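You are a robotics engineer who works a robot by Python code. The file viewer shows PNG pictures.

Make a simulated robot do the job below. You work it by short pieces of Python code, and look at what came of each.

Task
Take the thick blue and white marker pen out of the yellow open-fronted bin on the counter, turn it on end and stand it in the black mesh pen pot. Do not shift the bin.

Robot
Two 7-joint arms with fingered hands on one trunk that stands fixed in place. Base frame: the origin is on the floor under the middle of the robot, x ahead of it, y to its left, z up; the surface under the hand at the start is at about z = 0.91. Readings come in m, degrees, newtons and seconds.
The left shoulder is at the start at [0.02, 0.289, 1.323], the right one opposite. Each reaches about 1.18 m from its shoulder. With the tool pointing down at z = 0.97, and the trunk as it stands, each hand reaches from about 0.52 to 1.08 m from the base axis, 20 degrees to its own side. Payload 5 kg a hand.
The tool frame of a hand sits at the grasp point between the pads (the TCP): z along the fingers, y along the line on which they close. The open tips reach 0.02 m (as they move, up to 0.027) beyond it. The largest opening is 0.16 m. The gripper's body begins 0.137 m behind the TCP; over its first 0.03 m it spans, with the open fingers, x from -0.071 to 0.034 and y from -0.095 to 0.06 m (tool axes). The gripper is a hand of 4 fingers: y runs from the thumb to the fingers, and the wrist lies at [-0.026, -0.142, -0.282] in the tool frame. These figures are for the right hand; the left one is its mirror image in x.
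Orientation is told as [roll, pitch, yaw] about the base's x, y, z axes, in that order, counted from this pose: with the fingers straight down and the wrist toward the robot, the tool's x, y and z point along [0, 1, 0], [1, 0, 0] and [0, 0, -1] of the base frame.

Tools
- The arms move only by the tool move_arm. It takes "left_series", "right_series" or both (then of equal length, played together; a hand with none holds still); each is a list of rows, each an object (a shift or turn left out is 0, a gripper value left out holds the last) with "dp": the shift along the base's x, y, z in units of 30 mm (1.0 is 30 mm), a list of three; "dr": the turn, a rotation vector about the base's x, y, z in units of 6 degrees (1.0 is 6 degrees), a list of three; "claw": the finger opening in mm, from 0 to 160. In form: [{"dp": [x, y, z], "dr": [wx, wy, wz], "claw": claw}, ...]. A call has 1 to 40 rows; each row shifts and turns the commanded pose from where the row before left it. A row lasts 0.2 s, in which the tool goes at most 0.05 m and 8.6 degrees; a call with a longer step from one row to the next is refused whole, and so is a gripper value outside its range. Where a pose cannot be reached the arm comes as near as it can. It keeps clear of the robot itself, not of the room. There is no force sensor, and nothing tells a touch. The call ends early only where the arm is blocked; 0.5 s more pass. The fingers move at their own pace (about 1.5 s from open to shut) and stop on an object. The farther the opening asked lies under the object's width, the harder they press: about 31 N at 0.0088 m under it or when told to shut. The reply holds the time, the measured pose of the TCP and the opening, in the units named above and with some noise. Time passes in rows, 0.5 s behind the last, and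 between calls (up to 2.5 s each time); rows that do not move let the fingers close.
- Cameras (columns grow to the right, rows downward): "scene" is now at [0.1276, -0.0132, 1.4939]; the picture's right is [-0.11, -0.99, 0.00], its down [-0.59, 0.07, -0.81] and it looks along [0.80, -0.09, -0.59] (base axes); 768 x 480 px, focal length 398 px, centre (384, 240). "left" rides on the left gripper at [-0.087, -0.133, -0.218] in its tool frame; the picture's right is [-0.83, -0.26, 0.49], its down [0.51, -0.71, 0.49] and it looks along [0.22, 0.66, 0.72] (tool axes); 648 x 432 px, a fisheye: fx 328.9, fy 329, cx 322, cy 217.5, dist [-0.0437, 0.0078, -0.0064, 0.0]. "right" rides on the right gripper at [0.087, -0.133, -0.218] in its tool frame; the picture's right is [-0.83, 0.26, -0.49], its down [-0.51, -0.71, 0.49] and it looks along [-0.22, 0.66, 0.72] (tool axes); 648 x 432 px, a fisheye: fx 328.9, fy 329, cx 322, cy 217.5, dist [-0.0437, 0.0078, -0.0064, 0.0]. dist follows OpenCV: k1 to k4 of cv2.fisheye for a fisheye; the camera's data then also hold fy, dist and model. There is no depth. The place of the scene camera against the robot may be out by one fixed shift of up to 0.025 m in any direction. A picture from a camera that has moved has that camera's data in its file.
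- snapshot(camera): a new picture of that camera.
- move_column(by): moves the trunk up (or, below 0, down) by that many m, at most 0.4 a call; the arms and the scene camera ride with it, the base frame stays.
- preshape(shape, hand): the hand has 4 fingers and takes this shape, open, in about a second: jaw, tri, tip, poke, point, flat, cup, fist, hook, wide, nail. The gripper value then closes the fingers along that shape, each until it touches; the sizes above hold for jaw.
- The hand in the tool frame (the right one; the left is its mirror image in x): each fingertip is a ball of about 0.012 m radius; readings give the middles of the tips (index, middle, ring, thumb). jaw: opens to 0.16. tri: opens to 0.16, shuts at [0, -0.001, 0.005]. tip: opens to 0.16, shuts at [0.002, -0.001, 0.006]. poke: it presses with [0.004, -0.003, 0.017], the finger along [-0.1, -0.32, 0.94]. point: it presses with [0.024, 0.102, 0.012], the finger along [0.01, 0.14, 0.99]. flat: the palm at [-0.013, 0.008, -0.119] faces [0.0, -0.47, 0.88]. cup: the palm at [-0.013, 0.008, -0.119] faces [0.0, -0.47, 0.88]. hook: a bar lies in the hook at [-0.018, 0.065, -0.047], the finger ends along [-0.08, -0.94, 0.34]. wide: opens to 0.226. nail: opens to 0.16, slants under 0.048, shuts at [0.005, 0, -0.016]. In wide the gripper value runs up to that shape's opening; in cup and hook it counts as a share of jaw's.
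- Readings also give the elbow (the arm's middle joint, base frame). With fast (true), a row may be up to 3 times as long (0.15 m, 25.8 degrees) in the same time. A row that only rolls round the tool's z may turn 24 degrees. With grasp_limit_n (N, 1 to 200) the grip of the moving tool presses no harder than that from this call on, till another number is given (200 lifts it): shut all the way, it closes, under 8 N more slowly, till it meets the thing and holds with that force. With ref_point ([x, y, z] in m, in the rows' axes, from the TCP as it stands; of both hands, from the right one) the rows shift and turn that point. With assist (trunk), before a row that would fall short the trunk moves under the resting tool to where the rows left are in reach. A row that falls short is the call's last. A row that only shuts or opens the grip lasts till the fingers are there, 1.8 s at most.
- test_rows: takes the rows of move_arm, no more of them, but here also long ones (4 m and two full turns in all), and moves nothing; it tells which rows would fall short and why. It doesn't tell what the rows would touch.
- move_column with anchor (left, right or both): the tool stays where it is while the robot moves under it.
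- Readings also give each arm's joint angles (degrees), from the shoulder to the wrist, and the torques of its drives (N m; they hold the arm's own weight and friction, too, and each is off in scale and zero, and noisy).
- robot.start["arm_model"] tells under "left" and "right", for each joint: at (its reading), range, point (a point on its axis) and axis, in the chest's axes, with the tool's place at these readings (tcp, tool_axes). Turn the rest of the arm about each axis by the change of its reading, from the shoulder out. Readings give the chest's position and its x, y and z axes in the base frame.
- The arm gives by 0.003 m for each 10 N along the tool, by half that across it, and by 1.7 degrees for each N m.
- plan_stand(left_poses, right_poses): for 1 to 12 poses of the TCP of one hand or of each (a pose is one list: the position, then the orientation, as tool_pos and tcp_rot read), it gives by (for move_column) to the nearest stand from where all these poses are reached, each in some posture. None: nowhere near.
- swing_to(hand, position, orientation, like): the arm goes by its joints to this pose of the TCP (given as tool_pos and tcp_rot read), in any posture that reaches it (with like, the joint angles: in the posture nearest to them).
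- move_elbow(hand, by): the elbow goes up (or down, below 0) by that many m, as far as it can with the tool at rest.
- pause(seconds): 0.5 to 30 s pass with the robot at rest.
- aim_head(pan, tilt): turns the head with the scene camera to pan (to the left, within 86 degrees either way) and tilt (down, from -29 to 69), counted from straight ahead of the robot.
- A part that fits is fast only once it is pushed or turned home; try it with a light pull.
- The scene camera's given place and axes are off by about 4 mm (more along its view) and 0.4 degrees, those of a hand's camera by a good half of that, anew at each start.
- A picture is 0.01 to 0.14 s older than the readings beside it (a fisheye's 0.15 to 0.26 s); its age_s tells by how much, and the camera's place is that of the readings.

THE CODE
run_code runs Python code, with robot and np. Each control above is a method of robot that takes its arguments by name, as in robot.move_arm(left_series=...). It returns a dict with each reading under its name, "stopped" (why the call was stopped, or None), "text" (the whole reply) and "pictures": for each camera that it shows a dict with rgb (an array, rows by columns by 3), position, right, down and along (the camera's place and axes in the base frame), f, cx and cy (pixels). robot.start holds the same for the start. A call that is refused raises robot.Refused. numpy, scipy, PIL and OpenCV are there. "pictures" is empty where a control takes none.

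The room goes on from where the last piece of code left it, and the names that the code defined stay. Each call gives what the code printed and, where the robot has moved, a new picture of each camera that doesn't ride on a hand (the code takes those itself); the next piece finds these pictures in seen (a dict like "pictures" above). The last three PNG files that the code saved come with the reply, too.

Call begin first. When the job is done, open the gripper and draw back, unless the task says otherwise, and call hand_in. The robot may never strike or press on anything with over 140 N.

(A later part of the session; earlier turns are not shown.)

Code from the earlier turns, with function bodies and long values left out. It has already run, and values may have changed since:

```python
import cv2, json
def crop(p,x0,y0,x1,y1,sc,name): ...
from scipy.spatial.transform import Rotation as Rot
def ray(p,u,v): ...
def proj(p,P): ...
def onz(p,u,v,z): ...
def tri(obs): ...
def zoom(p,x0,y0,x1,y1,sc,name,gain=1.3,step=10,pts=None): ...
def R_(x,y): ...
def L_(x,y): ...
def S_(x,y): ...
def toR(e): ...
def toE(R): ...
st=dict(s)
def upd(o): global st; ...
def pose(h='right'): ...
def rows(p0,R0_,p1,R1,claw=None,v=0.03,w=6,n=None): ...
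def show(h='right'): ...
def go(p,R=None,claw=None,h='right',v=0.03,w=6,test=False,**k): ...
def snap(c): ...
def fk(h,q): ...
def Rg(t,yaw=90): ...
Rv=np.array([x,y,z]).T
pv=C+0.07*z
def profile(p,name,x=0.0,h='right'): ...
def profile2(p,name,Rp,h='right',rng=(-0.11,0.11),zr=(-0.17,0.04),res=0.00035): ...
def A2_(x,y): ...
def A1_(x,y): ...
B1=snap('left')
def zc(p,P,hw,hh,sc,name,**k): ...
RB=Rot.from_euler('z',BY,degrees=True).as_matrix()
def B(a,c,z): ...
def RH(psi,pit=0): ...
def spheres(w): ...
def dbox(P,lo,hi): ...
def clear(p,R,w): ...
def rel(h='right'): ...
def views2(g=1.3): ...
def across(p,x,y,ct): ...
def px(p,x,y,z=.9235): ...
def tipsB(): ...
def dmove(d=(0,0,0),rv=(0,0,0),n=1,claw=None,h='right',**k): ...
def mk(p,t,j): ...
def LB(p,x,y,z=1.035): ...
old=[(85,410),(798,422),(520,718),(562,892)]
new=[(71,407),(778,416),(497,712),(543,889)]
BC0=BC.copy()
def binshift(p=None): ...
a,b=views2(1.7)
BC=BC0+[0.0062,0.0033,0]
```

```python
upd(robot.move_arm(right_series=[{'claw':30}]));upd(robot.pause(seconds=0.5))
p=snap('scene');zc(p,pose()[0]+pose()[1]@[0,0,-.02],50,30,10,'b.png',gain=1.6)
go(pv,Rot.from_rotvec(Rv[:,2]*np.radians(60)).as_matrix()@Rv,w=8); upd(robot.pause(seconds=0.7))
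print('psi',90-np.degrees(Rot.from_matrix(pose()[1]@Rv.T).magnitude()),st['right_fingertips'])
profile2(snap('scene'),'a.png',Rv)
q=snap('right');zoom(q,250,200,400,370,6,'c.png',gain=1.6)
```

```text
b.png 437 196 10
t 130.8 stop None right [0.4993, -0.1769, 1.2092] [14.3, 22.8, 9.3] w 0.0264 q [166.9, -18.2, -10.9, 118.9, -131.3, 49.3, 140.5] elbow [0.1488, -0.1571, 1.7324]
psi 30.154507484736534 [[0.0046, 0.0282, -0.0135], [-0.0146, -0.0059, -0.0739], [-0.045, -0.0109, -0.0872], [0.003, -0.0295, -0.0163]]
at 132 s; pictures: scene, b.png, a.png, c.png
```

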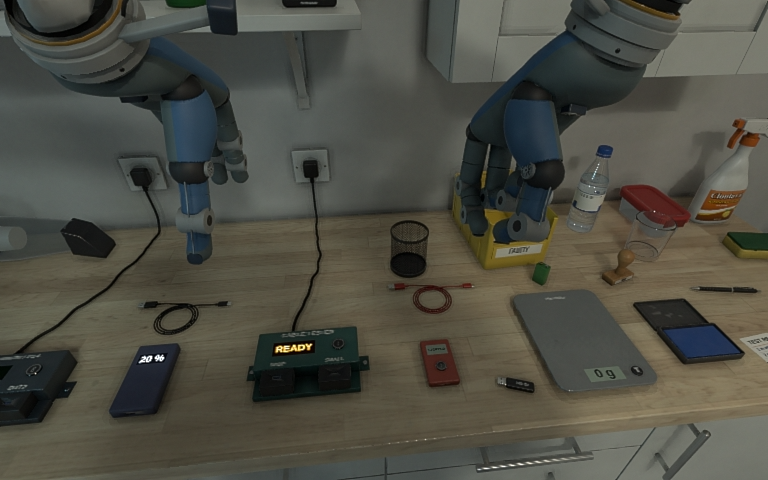

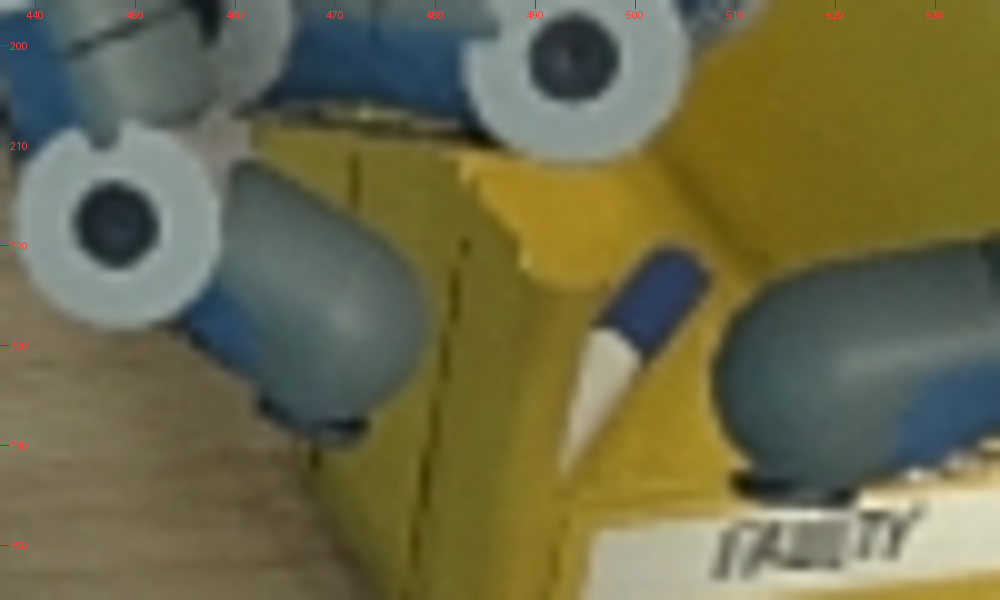

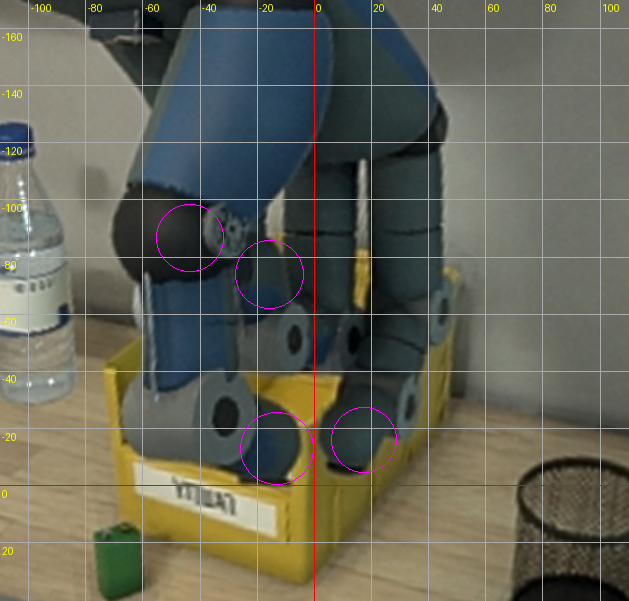

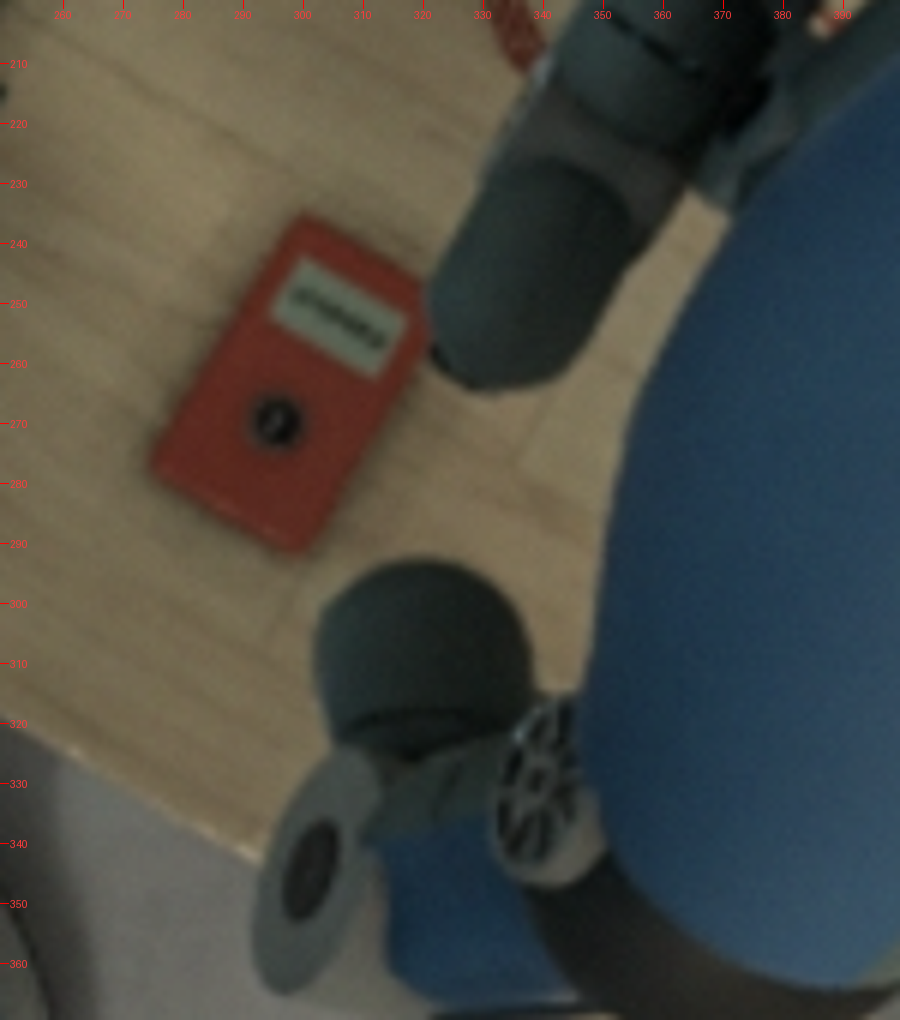

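```python
def spheres(w):
    e=(w-0.028)/2;S=[]
    def seg(n,a,b,ra,rb,k=5):
        for f in np.linspace(0,1,k): S.append((n,np.array(a)*(1-f)+np.array(b)*f,ra*(1-f)+rb*f))
    tt=(.004,-.028-e,-.017);ti=(.004,-.068-e,-.028);tk=(.004,-.069-.4*e,-.086)
    seg('ttip',tt,ti,.013,.014);seg('tprox',ti,tk,.021,.016);S.append(('tkn',np.array(tk),.022));seg('tmeta',tk,(.008,-.05,-.15),.022,.025)
    it=(.005,.027+e,-.015);idp=(.006,.052+e,-.022);ip=(.009,.075+.7*e,-.059)
    seg('itip',it,idp,.012,.013);seg('imid',idp,ip,.016,.017);seg('iprox',ip,(.018,.05,-.133),.015,.016)
    for x,z in((-.016,-.053),(-.046,-.062)):
        seg('fold',(x,0,z),(x,.04,z),.017,.017);seg('fold',(x,.04,z),(x,.05,-.133),.015,.016)
    for x in(-.048,-.02,.01): seg('palm',(x,.035,-.135),(x*.8-.005,-.07,-.19),.022,.033)
    seg('wrist',(-.026,-.097,-.215),(-.026,-.142,-.282),.052,.052)
    seg('cam',(.02,-.12,-.22),(.087,-.133,-.218),.015,.03)
    return S
for a_,c_,z,pit in [(-.18,-.003,1.10,20),(-.05,-.003,1.075,20),(-.01,-.003,1.04,18),(0,-.003,.99,13),(0,-.003,.95,7),(0,-.003,.925,3),(0,-.003,.914,3)]:
    print(a_,z,pit,clear(B(a_,c_,z),RH(33,pit),.03))
go([0.62,-0.40,1.15],RH(33,5))
go([0.68,-0.05,1.20],toR([0,0,-5]),h='left')
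go([0.74,-0.15,1.13],toR([0,0,-10]),h='left')
go(B(-.18,-.003,1.10),RH(33,20))
go(B(-.05,-.003,1.075),RH(33,20),v=0.02)
go(B(-.012,-.003,1.04),RH(33,18),v=0.008,w=2);upd(robot.pause(seconds=0.5));rel()
a,b=views2(1.5)
```

```text
-0.18 1.1 20 left 95(imid) right 117(ttip) back 259(imid) lip 137(itip) flL 91(imid) flR 112(itip) cup 84(fold)
-0.05 1.075 20 left 67(imid) right 34(tprox) back 131(imid) lip 80(tprox) flL 81(ttip) flR 28(tprox) cup 42(palm)
-0.01 1.04 18 left 37(imid) right 13(tprox) back 78(imid) lip 54(tprox) flL 84(tprox) flR 22(tprox) cup 44(wrist)
0 0.99 13 left 13(imid) right 10(tprox) back 51(imid) lip 28(tprox) flL 85(tkn) flR 24(tkn) cup 49(wrist)
0 0.95 7 left 6(imid) right 9(tkn) back 40(imid) lip 24(tprox) flL 81(tmeta) flR 25(tkn) cup 47(wrist)
0 0.925 3 left 6(imid) right 9(tkn) back 34(fold) lip 26(tprox) flL 81(tmeta) flR 29(tkn) cup 52(wrist)
0 0.914 3 left 6(imid) right 9(tkn) back 33(fold) lip 24(tkn) flL 80(tmeta) flR 29(tkn) cup 62(wrist)
t 134.7 stop None right [0.6198, -0.4007, 1.149] [-2.4, -4.0, 36.9] w 0.0264 q [161.8, 24.3, -13.3, 113.8, -137.0, 24.4, 80.4] elbow [0.1784, -0.4808, 1.6966]
t 136.9 stop None left [0.6797, -0.0504, 1.201] [0.3, 0.3, -5.1] w 0.1594 q [140.9, 5.4, 49.1, 98.5, 101.4, 46.8, -100.5] elbow [0.3214, 0.3064, 1.6555]
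t 138.4 stop None left [0.742, -0.1489, 1.1302] [0.0, 0.0, -10.0] w 0.1594 q [128.3, -5.3, 49.7, 81.6, 99.9, 44.3, -105.4] elbow [0.3833, 0.2209, 1.5831]
t 140.4 stop None right [0.7278, -0.3815, 1.1011] [-11.4, -16.7, 38.6] w 0.0264 q [148.2, 49.0, 10.6, 110.7, -134.9, -0.3, 58.9] elbow [0.2075, -0.6224, 1.5608]
t 142.5 stop None right [0.8551, -0.3715, 1.0736] [-11.3, -16.6, 38.6] w 0.0264 q [131.0, 36.9, 17.3, 88.6, -133.7, 9.1, 65.3] elbow [0.315, -0.5506, 1.5372]
t 145.3 stop None right [0.894, -0.3672, 1.0424] [-10.2, -15.2, 38.1] w 0.0264 q [124.3, 31.5, 16.7, 79.0, -134.0, 14.0, 70.2] elbow [0.3572, -0.5132, 1.5127]
bin frame [-0.0122 -0.0011  1.0419] [-10.1 -15.2  34.2] | left 38(imid) right 16(tprox) back 82(imid) lip 56(tprox) flL 82(tprox) flR 24(tprox) cup 45(wrist)
at 146 s; pictures: scene, r.png, l.png
```

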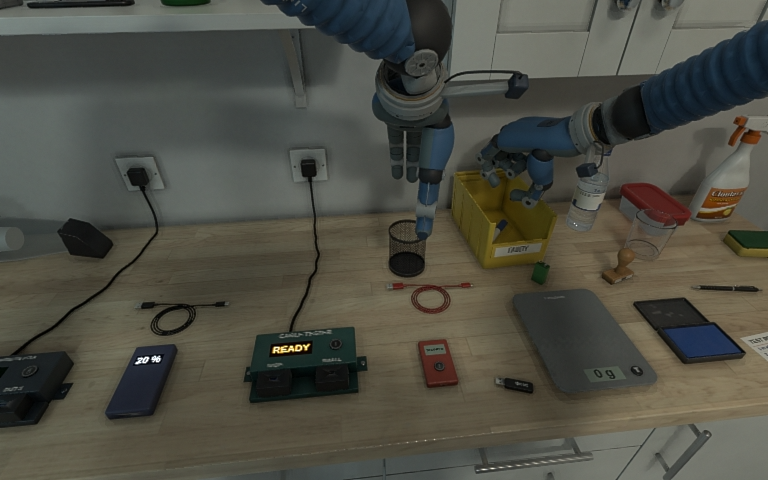

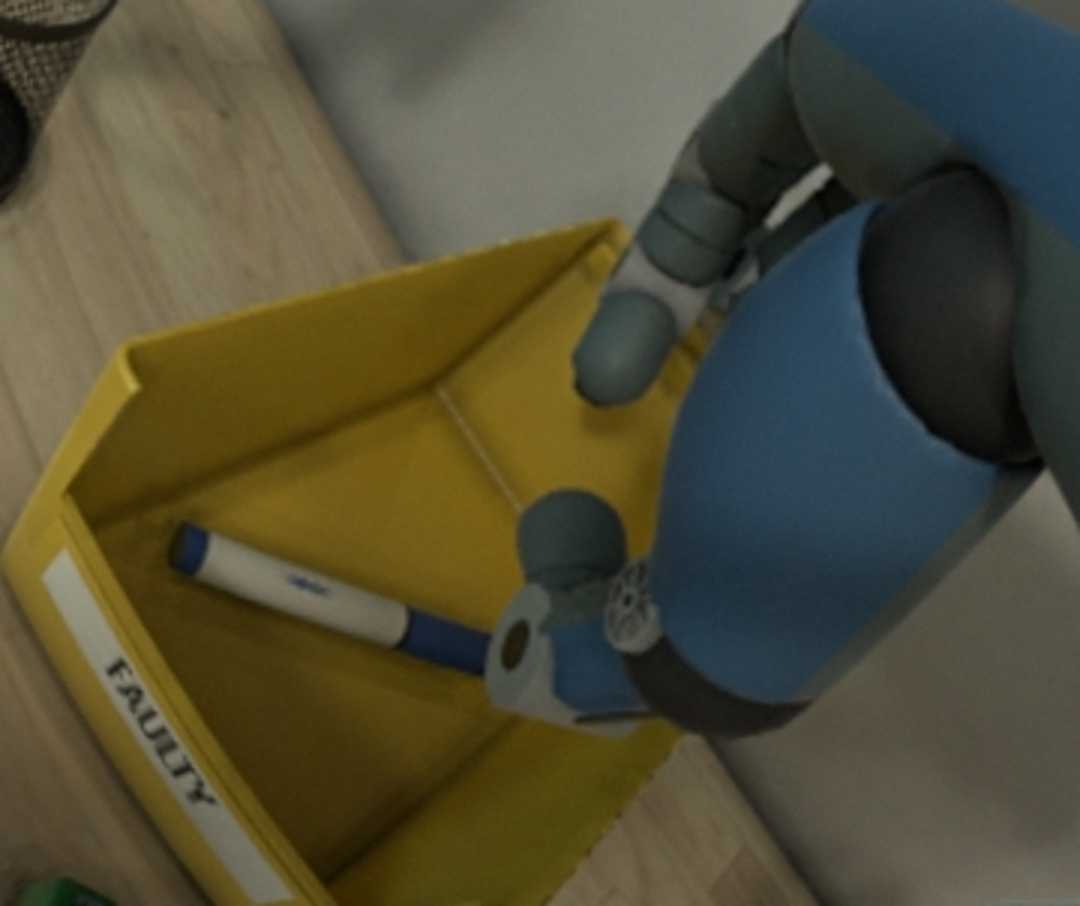

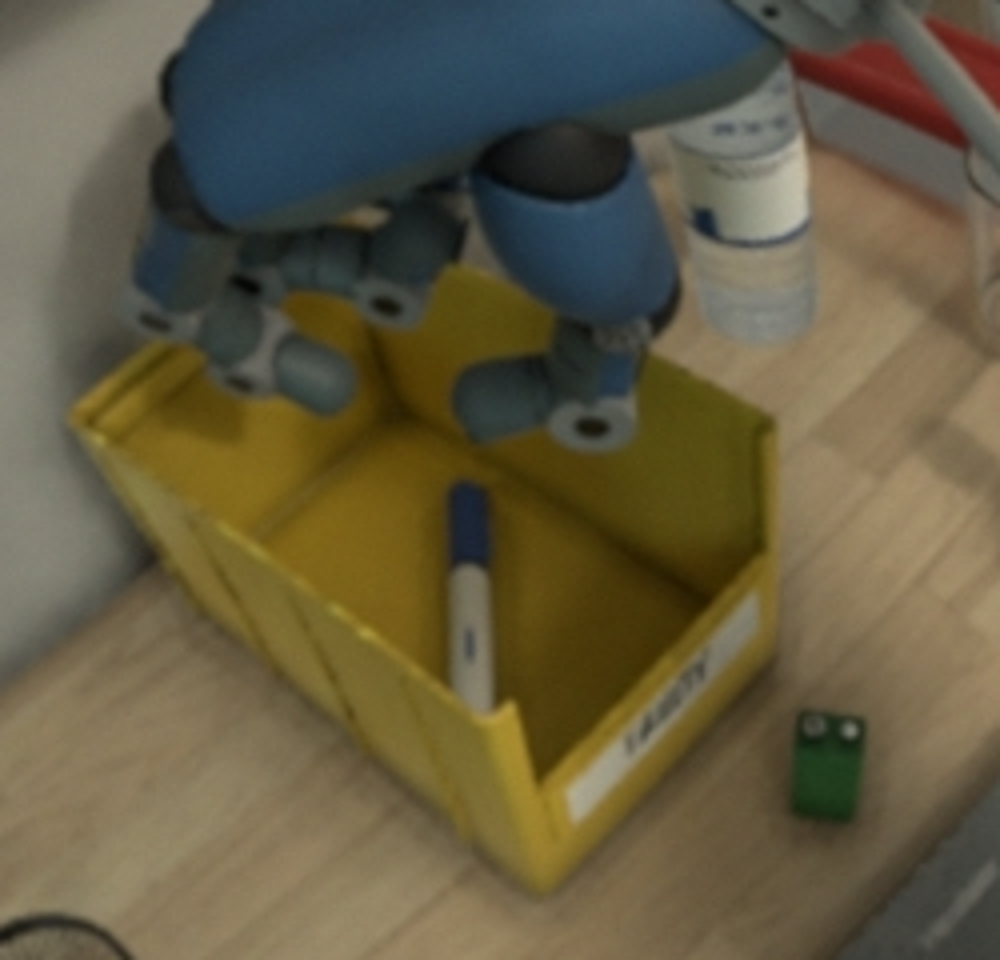

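```python
def binshift(p=None):
    p=p or snap('left')
    def m(q):
        a=cv2.GaussianBlur(q['rgb'].astype(np.float32),(0,0),0.8);return ((a[...,0]+a[...,1])/2-a[...,2])/(a.sum(2)/3+10)
    def g(q):
        a=cv2.GaussianBlur(q['rgb'].astype(np.float32),(0,0),0.8);return a.mean(2)
    out=[]
    for (u,v,z,fn,hw) in((352,122,1.035,m,7),(529,126,1.035,m,7),(470,241,.912,m,7),(537,209,.94,g,16)):
        A=fn(B1);Bm=fn(p);P=onz(B1,u,v,z)
        T=A[v-hw:v+hw+1,u-hw:u+hw+1];Sx=Bm[v-hw-9:v+hw+10,u-hw-9:u+hw+10]
        T=cv2.resize(T,None,fx=8,fy=8,interpolation=cv2.INTER_CUBIC);Sx=cv2.resize(Sx,None,fx=8,fy=8,interpolation=cv2.INTER_CUBIC)
        c=cv2.matchTemplate(Sx,T,cv2.TM_CCOEFF_NORMED);_,mx,_,l_=cv2.minMaxLoc(c)
        out.append((onz(p,u+l_[0]/8-9,v+l_[1]/8-9,z)-P)[:2]*1000)
    print('bin shift mm',[(o-out[3]).round(1).tolist() for o in out[:3]],'ref',out[3].round(1))
binshift(b)
mk(a,(178,545),(395,622))
print('cap by left cam',RB.T@(LB(b,467,490,.9235)-BC))
for x,y in((125,346),(410,265),(612,218),(560,897),(680,740)): print('rim',px(a,x,y,1.035))
go(B(-.004,-.003,0.99),RH(33,13),v=0.006,w=1.5);rel()
go(B(-.004,-.003,0.945),RH(33,6),v=0.005,w=1.5);upd(robot.pause(seconds=0.5));rel();tipsB()
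a,b=views2(1.7);binshift(b)
```

```text
bin shift mm [[7.6, 3.1], [7.0, 3.7], [6.3, 3.4]] ref [-0.4 -1.8]
tail [-0.059   0.0486  0.9235] cap end [ 0.0387 -0.043   0.9235] centre [-0.0101  0.0028  0.9235] angle -43.134524103951996
cap by left cam [ 0.0425 -0.0477  0.9235]
rim [-0.1165  0.0718  1.035 ]
rim [-0.0166  0.0738  1.035 ]
rim [0.1075 0.0728 1.035 ]
rim [-0.1012 -0.0765  1.035 ]
rim [-0.0365 -0.0749  1.035 ]
t 148.3 stop None right [0.9029, -0.3695, 0.9885] [-7.1, -11.0, 37.9] w 0.0264 q [118.2, 25.6, 12.0, 70.7, -134.2, 21.0, 76.7] elbow [0.3927, -0.4752, 1.4893]
bin frame [-0.0036 -0.0041  0.9885] [ -7.1 -11.   34. ] | left 14(imid) right 10(tprox) back 56(imid) lip 26(tprox) flL 85(tkn) flR 21(tkn) cup 52(wrist)
t 150.7 stop None right [0.902, -0.3684, 0.9444] [-3.4, -4.9, 36.8] w 0.0264 q [113.0, 18.3, 4.2, 62.1, -134.1, 29.1, 87.1] elbow [0.4247, -0.4233, 1.4597]
bin frame [-0.0044 -0.0032  0.9446] [-3.4 -4.9 32.9] | left 7(imid) right 10(tkn) back 44(fold) lip 21(tprox) flL 79(tmeta) flR 23(tkn) cup 49(wrist)
tips [array([0.0153, 0.016 , 0.9602]), array([-0.0324, -0.0166,  0.9581])] w 0.0264 tq [75.1, -6.49, 8.21, -14.21, 1.63, -0.04, 0.17]
bin shift mm [[6.6, 2.8], [6.2, 3.2], [5.6, 3.2]] ref [ 0.4 -1.4]
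at 151 s; pictures: scene, r.png, l.png
```

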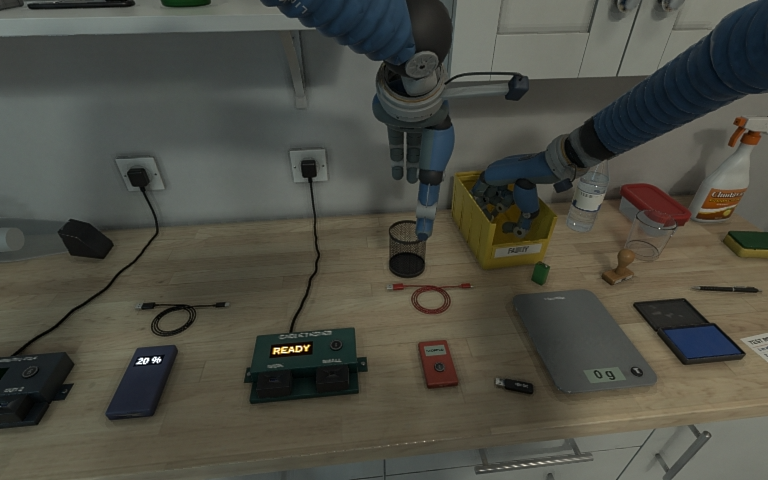

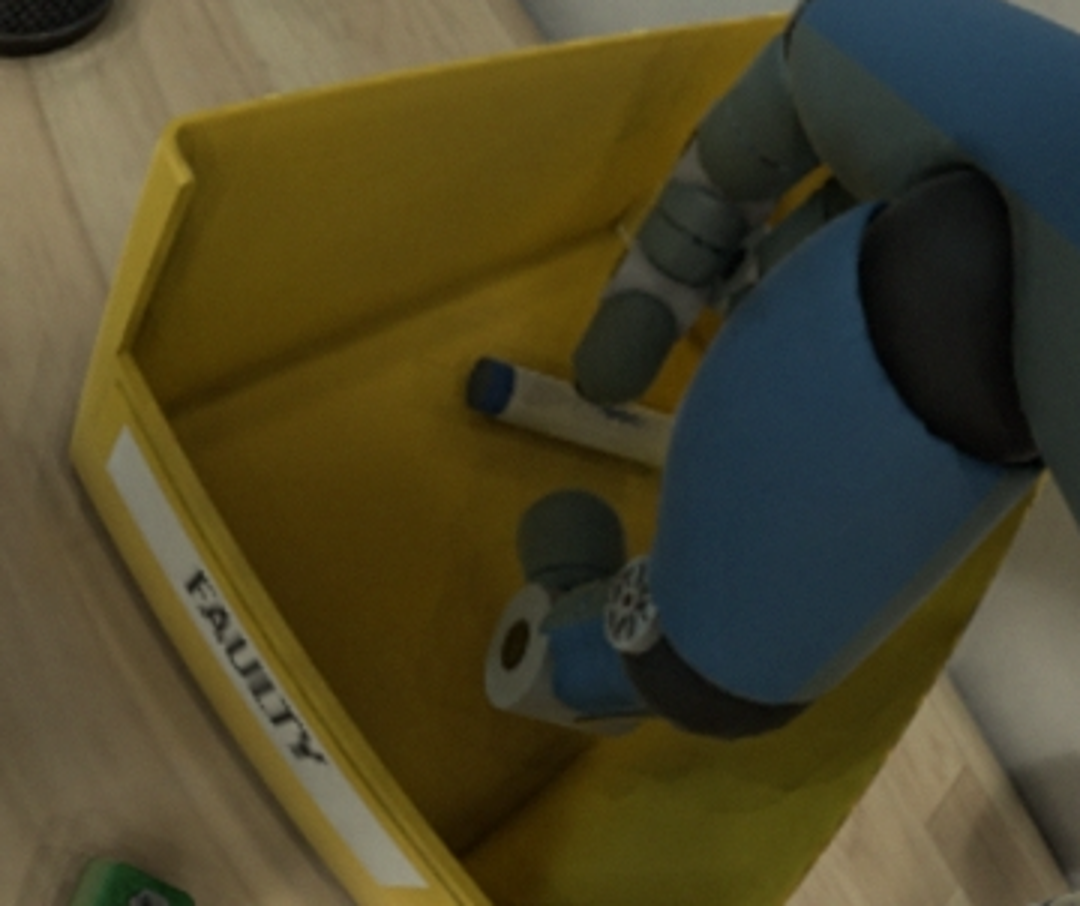

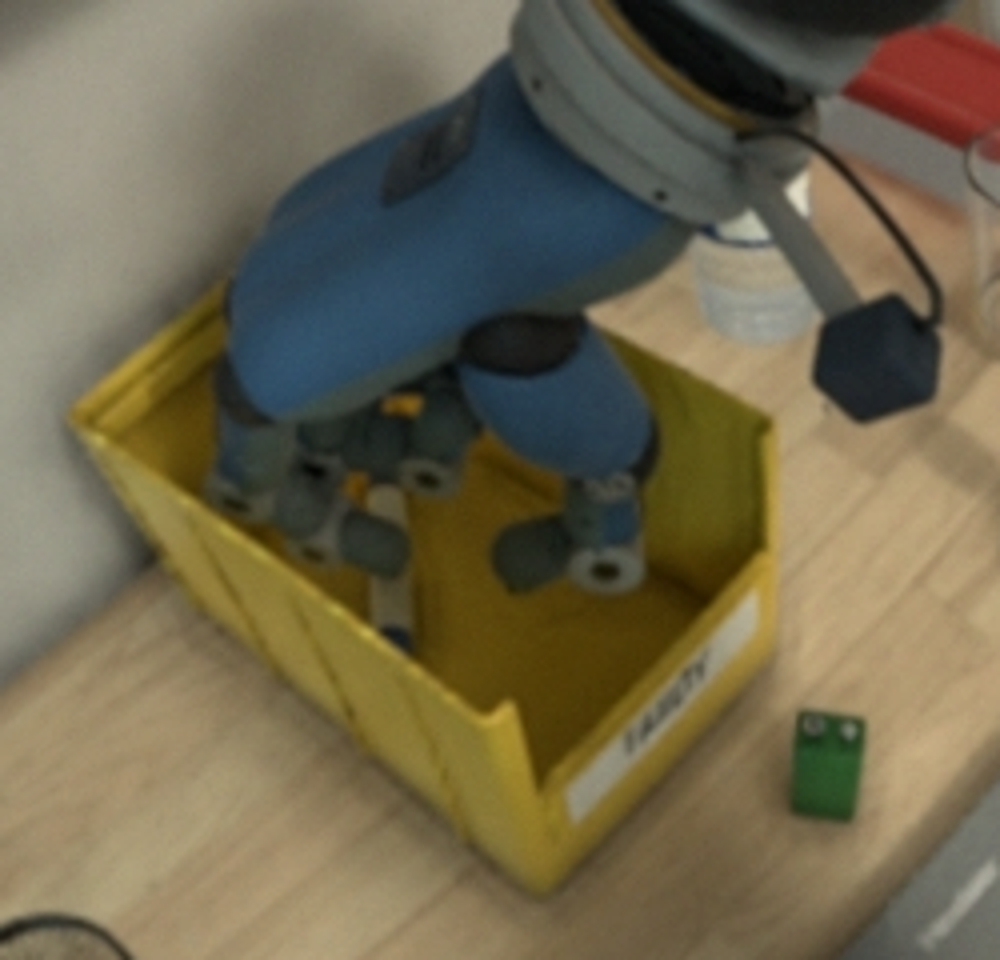

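```python
mk(a,(478,385),(660,440))
print(RB.T@(LB(b,397,640,.9235)-BC),RB.T@(LB(b,385,495,.9235)-BC))
upd(robot.pause(seconds=1.5))
go(B(-.004,-.003,0.99),RH(33,13),v=0.006,w=1.5);rel()
go(B(-.03,-.003,1.05),RH(33,20),v=0.008,w=1.5);upd(robot.pause(seconds=0.5));rel()
a,b=views2(1.7);binshift(b)
```

```text
tail [0.0009 0.0353 0.9235] cap end [ 0.1026 -0.0519  0.9235] centre [ 0.0518 -0.0083  0.9235] angle -40.60320114775774
[0.0093 0.0296 0.9235] [ 0.0725 -0.0232  0.9235]
t 154.8 stop None right [0.903, -0.3695, 0.9931] [-7.1, -11.2, 37.5] w 0.0264 q [118.9, 25.3, 11.5, 71.1, -133.1, 20.7, 76.4] elbow [0.3927, -0.4754, 1.4903]
bin frame [-0.0035 -0.0041  0.9931] [ -7.1 -11.2  33.6] | left 17(imid) right 10(tprox) back 57(imid) lip 28(tprox) flL 85(tkn) flR 23(tkn) cup 51(wrist)
t 156.9 stop None right [0.8749, -0.3697, 1.0493] [-11.0, -16.3, 38.4] w 0.0264 q [126.0, 35.7, 19.2, 83.9, -133.8, 10.4, 65.5] elbow [0.3401, -0.5408, 1.5146]
bin frame [-0.0318 -0.0025  1.0495] [-11.  -16.4  34.7] | left 45(imid) right 17(tprox) back 104(imid) lip 56(tprox) flL 79(ttip) flR 14(tprox) cup 59(wrist)
bin shift mm [[8.3, 3.6], [7.2, 3.6], [6.7, 3.5]] ref [-0.7 -2.5]
at 157 s; pictures: scene, r.png, l.png
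```

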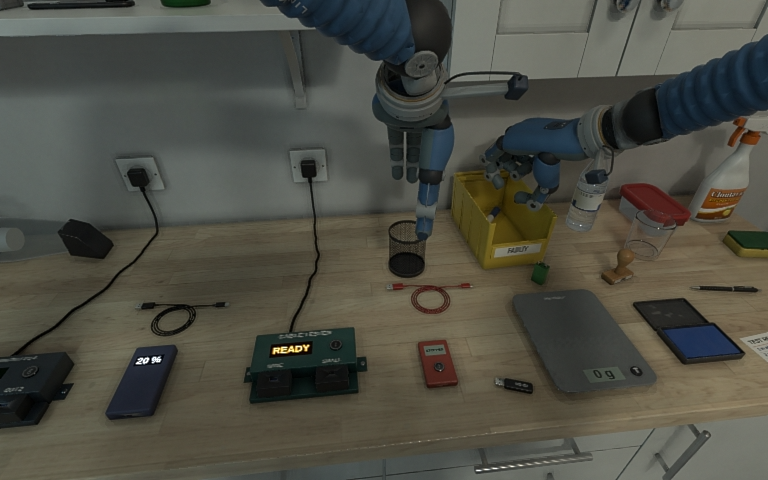

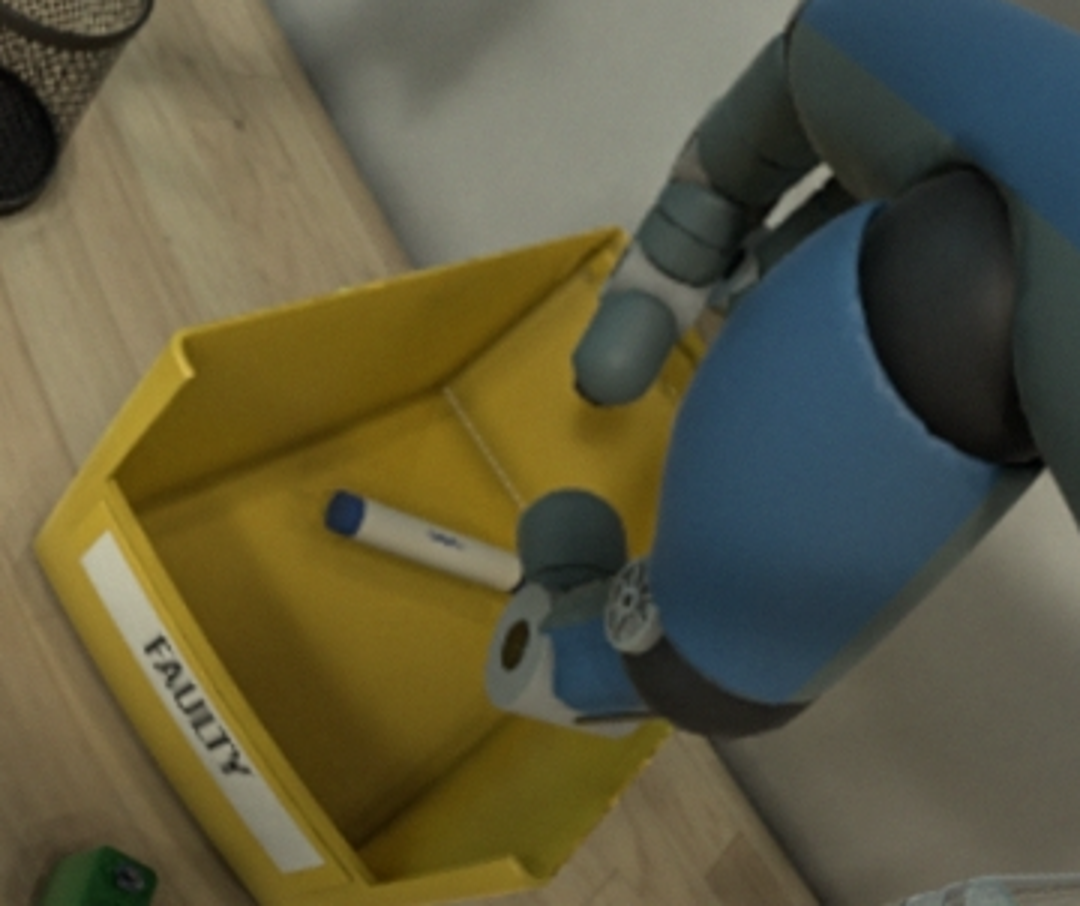

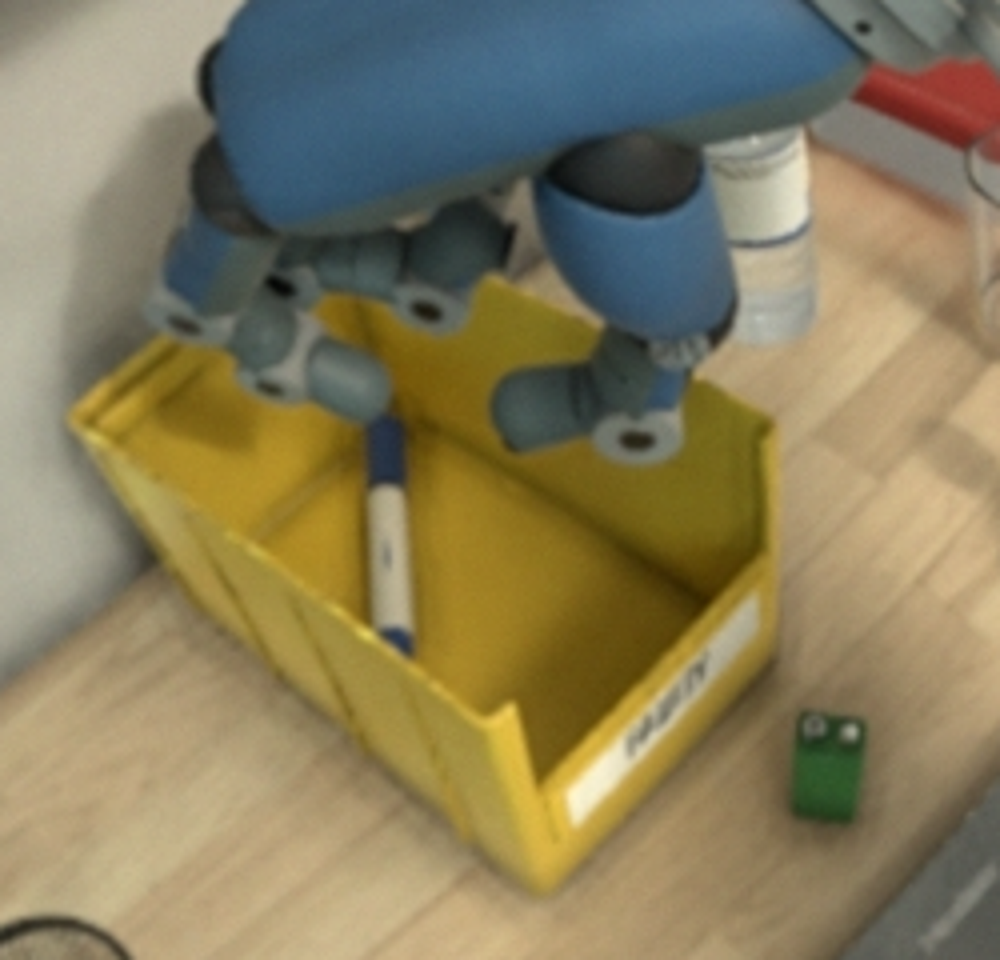

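```python
mk(a,(338,514),(505,568))
print(RB.T@(LB(b,397,642,.9235)-BC),RB.T@(LB(b,385,425,.9235)-BC))
for al,psi,pit in((.022,12,5),(.026,18,8),(.03,20,10),(.034,22,12),(.038,25,14),(.03,24,8)):
    ac=-0.008+(0.052-al)*0.858;R=RH(psi,pit);mid=np.array([.0045,0,-.015])
    p=B(al,ac,0)-R@mid;th=R@[.003,-.029,-.0165];p[2]=0.930-th[2]
    print(al,round(ac,4),psi,pit,RB.T@(p-BC),'idx z',round((p+R@[.005,.028,-.014])[2],4),clear(p,R,.03))
```

```text
tail [-0.0014  0.0329  0.9235] cap end [ 0.102  -0.0524  0.9235] centre [ 0.0503 -0.0097  0.9235] angle -39.51442436975474
[0.0089 0.0297 0.9235] [ 0.1054 -0.0557  0.9235]
0.022 0.0177 12 5 [0.0242 0.0133 0.9161] idx z 0.9323 left 12(iprox) right 20(fold) back 0(imid) lip 36(tkn) flL 56(cam) flR 41(wrist) cup 74(wrist)
0.026 0.0143 18 8 [0.0295 0.01   0.9176] idx z 0.935 left 10(imid) right 18(fold) back 1(imid) lip 38(tkn) flL 53(cam) flR 35(wrist) cup 80(wrist)
0.03 0.0109 20 10 [0.0341 0.0066 0.9187] idx z 0.9367 left 11(imid) right 15(fold) back 0(imid) lip 41(tkn) flL 51(cam) flR 31(wrist) cup 84(wrist)
0.034 0.0074 22 12 [0.0388 0.0033 0.9197] idx z 0.9384 left 12(imid) right 12(fold) back -1(imid) lip 43(tkn) flL 50(cam) flR 28(wrist) cup 89(wrist)
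0.038 0.004 25 14 [ 0.0435 -0.0001  0.9207] idx z 0.9399 left 11(imid) right 10(fold) back -1(imid) lip 47(tkn) flL 52(cam) flR 25(wrist) cup 93(wrist)
0.03 0.0109 24 8 [0.0339 0.0068 0.9175] idx z 0.9347 left 6(imid) right 16(fold) back 0(imid) lip 45(tkn) flL 57(cam) flR 38(wrist) cup 74(wrist)
at 157 s; pictures: none, as the robot has not moved
```

```python
sph_nail=spheres
def sph_tip(w):
    e=(w-0.039)/2;S=[]
    def seg(n,a,b,ra,rb,k=5):
        for f in np.linspace(0,1,k): S.append((n,np.array(a)*(1-f)+np.array(b)*f,ra*(1-f)+rb*f))
    tt=(0,-.034-e,.005);ti=(0,-.054-.83*e,-.026);tk=(0,-.065-.5*e,-.083)
    seg('ttip',tt,ti,.013,.014);seg('tprox',ti,tk,.021,.016);S.append(('tkn',np.array(tk),.021));seg('tmeta',tk,(.008,-.047,-.15),.021,.025)
    it=(.001,.031+e,.007);idp=(.004,.046+.87*e,-.014);ip=(.007,.058+.6*e,-.055)
    seg('itip',it,idp,.012,.013);seg('imid',idp,ip,.017,.019);seg('iprox',ip,(.018,.05,-.133),.015,.016)
    for x,z in((-.016,-.053),(-.046,-.062)):
        seg('fold',(x,0,z),(x,.045,z),.017,.017);seg('fold',(x,.045,z),(x,.05,-.133),.015,.016)
    for x in(-.052,-.02,.01): seg('palm',(x,.035,-.135),(x*.8-.005,-.07,-.19),.022,.033)
    seg('wrist',(-.026,-.097,-.215),(-.026,-.142,-.282),.052,.052)
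    seg('cam',(.02,-.12,-.22),(.087,-.133,-.218),.015,.03)
    return S
go(B(-.06,0,1.085),RH(33,20),v=0.015)
go(B(-.2,0,1.125),RH(33,20),v=0.025)
upd(robot.preshape(shape='tip',hand='right'));spheres=sph_tip
upd(robot.move_arm(right_series=[{'claw':32}],grasp_limit_n=20));upd(robot.pause(seconds=1));print(st['right_grip_width'],st['right_fingertips'])
way=[(-.05,0,1.08,20),(0,0,1.04,19),(.02,0.001,1.0,16),(.033,.003,.96,12),(.034,.003,.939,10)]
for a_,c_,z,pit in way: print(a_,z,pit,clear(B(a_,c_,z),RH(35,pit),.032))
for a_,c_,z,pit in way[:4]: go(B(a_,c_,z),RH(35,pit),v=0.02 if z>1.05 else 0.007,w=2);rel()
upd(robot.pause(seconds=0.5));rel();tipsB()
a,b=views2(1.7);binshift(b)
```

```text
t 158.6 stop None right [0.848, -0.3698, 1.0835] [-11.2, -16.9, 38.6] w 0.0264 q [132.8, 37.2, 16.5, 90.3, -133.0, 8.9, 64.8] elbow [0.307, -0.5502, 1.5446]
t 160.4 stop None right [0.7072, -0.378, 1.1243] [-11.5, -16.7, 38.5] w 0.0264 q [154.0, 47.4, 6.8, 114.0, -131.4, 0.0, 57.6] elbow [0.1862, -0.6144, 1.5873]
0.0306 [[0.0016, 0.0292, 0.0063], [-0.0164, -0.006, -0.074], [-0.045, -0.0109, -0.0872], [0.0, -0.03, 0.0054]]
-0.05 1.08 20 left 57(itip) right 46(tprox) back 130(itip) lip 81(ttip) flL 80(ttip) flR 42(tprox) cup 35(palm)
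0 1.04 19 left 32(imid) right 21(tprox) back 69(imid) lip 72(tprox) flL 90(tprox) flR 48(tprox) cup 38(wrist)
0.02 1.0 16 left 17(imid) right 18(tprox) back 43(imid) lip 66(tprox) flL 95(tmeta) flR 48(tkn) cup 39(wrist)
0.033 0.96 12 left 9(imid) right 14(tkn) back 9(fold) lip 68(tkn) flL 93(tmeta) flR 59(tmeta) cup 42(wrist)
0.034 0.939 10 left 9(imid) right 14(tkn) back 5(fold) lip 62(tkn) flL 87(cam) flR 58(wrist) cup 52(wrist)
t 167.7 stop None right [0.8548, -0.3698, 1.0781] [-12.0, -16.3, 40.8] w 0.0306 q [131.5, 36.5, 16.6, 88.0, -137.4, 11.3, 67.8] elbow [0.3146, -0.5486, 1.5398]
bin frame [-0.0516 -0.0011  1.0781] [-12.  -16.3  36.9] | left 56(itip) right 44(tprox) back 132(itip) lip 79(ttip) flL 80(ttip) flR 40(tprox) cup 37(palm)
t 170.1 stop None right [0.9072, -0.3648, 1.0407] [-11.1, -16.0, 40.4] w 0.0306 q [122.5, 31.2, 17.7, 76.2, -134.4, 16.2, 68.8] elbow [0.3655, -0.5113, 1.5037]
bin frame [0.001  0.0003 1.0407] [-11.1 -16.   36.5] | left 33(imid) right 22(tprox) back 69(imid) lip 73(tprox) flL 90(tprox) flR 50(tprox) cup 39(wrist)
t 172.0 stop None right [0.9268, -0.3626, 1.0017] [-9.4, -12.8, 39.7] w 0.0306 q [117.2, 25.0, 13.4, 67.9, -132.9, 21.2, 74.0] elbow [0.3964, -0.4729, 1.4788]
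bin frame [0.0207 0.0012 1.0017] [ -9.4 -12.8  35.8] | left 18(imid) right 20(tprox) back 43(imid) lip 68(tprox) flL 95(tmeta) flR 50(tkn) cup 37(wrist)
t 173.9 stop None right [0.9396, -0.3599, 0.9579] [-6.8, -9.8, 39.7] w 0.0306 q [110.8, 20.3, 9.9, 58.2, -134.5, 27.8, 81.5] elbow [0.4258, -0.4376, 1.4393]
bin frame [0.0337 0.003  0.9579] [-6.8 -9.8 35.8] | left 9(imid) right 14(tkn) back 8(fold) lip 68(tkn) flL 94(tmeta) flR 60(tmeta) cup 43(wrist)
bin frame [0.0337 0.0031 0.9581] [-7.  -9.8 35.9] | left 9(imid) right 14(tkn) back 8(fold) lip 68(tkn) flL 94(tmeta) flR 60(tmeta) cup 43(wrist)
tips [array([0.0574, 0.0213, 0.9567]), array([ 0.0109, -0.0142,  0.9477])] w 0.0306 tq [75.78, -5.15, 10.53, -14.38, 1.63, 0.25, 0.2]
bin shift mm [[6.0, 3.1], [5.8, 3.7], [5.8, 2.9]] ref [ 0.4 -0.4]
at 174 s; pictures: scene, r.png, l.png
```

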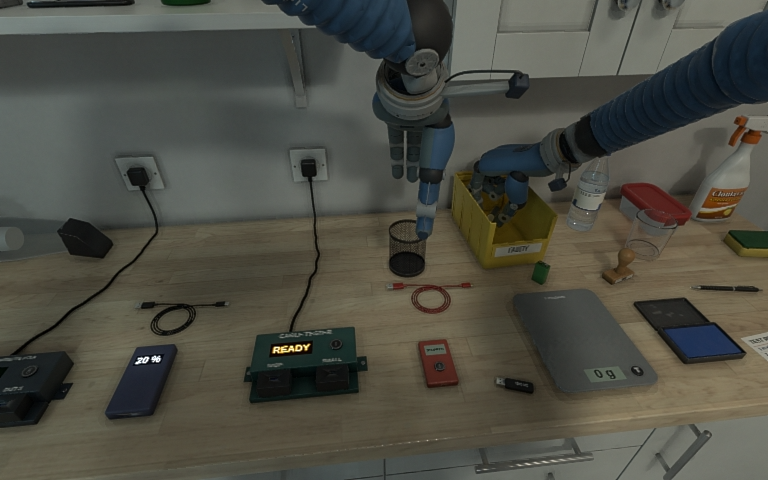

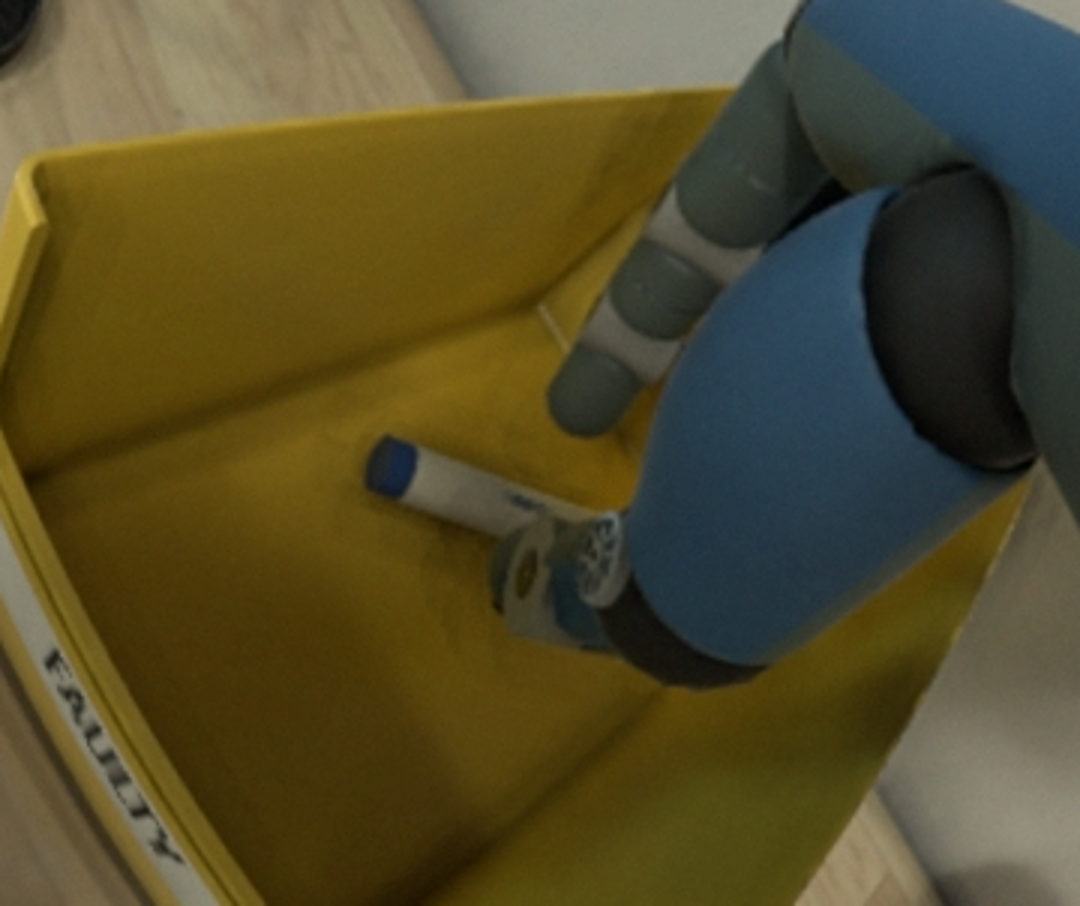

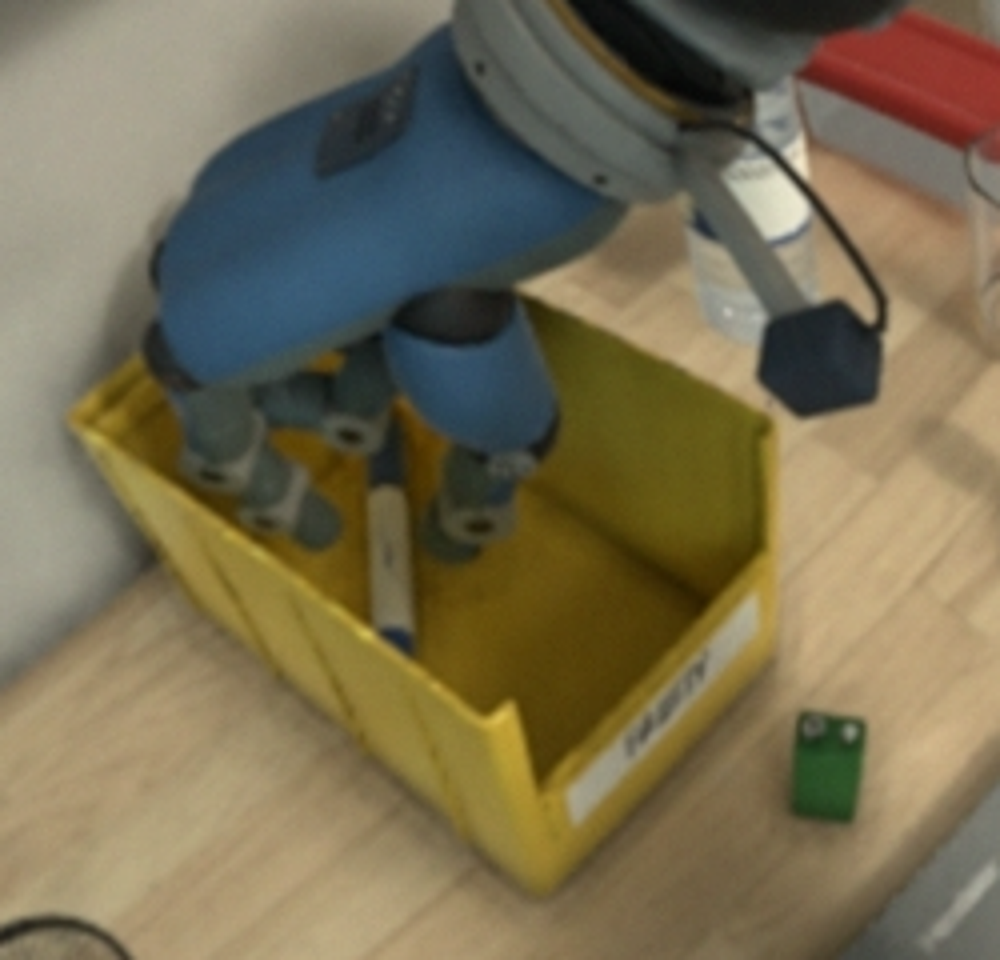

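```python
go(B(.033,.004,.9415),RH(35,10),v=0.003,w=1);upd(robot.pause(seconds=0.5));rel();tipsB()
upd(robot.move_arm(right_series=[{'claw':c} for c in(27,22,17)],grasp_limit_n=3));upd(robot.pause(seconds=0.7));tipsB()
go(B(.013,.006,.9385),RH(33,4),v=0.003,w=1);upd(robot.pause(seconds=0.5));rel();tipsB()
a,b=views2(1.7);binshift(b)
```

```text
t 176.1 stop None right [0.9382, -0.3604, 0.9409] [-5.8, -8.3, 39.4] w 0.0306 q [108.9, 18.8, 8.1, 55.7, -134.2, 29.5, 83.9] elbow [0.434, -0.4318, 1.4293]
bin frame [0.0323 0.0025 0.9408] [-5.8 -8.3 35.5] | left 9(imid) right 14(tkn) back 7(fold) lip 61(tkn) flL 90(cam) flR 59(wrist) cup 52(wrist)
tips [array([0.0561, 0.0206, 0.9387]), array([ 0.0091, -0.0147,  0.9312])] w 0.0306 tq [77.0, -4.47, 9.19, -14.48, 1.74, 0.07, 0.19]
tips [array([0.0486, 0.0171, 0.9364]), array([ 0.0157, -0.0103,  0.9324])] w 0.0163 tq [76.91, -4.86, 9.29, -14.75, 1.72, 0.07, 0.19]
t 181.7 stop None right [0.918, -0.3583, 0.939] [-2.3, -3.3, 36.8] w 0.0163 q [109.8, 14.7, 1.5, 55.2, -135.3, 33.5, 93.7] elbow [0.4401, -0.4013, 1.4338]
bin frame [0.0122 0.0059 0.9393] [-2.3 -3.3 32.9] | left 9(iprox) right 19(fold) back 21(fold) lip 54(tkn) flL 84(tmeta) flR 55(tkn) cup 38(wrist)
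tips [array([0.0286, 0.0198, 0.9332]), array([-0.0056, -0.0063,  0.9327])] w 0.0163 tq [76.61, -5.21, 5.38, -15.17, 1.71, -0.27, 0.19]
bin shift mm [[5.8, 3.3], [5.2, 3.7], [5.4, 3.5]] ref [ 0.6 -0.6]
at 182 s; pictures: scene, r.png, l.png
```

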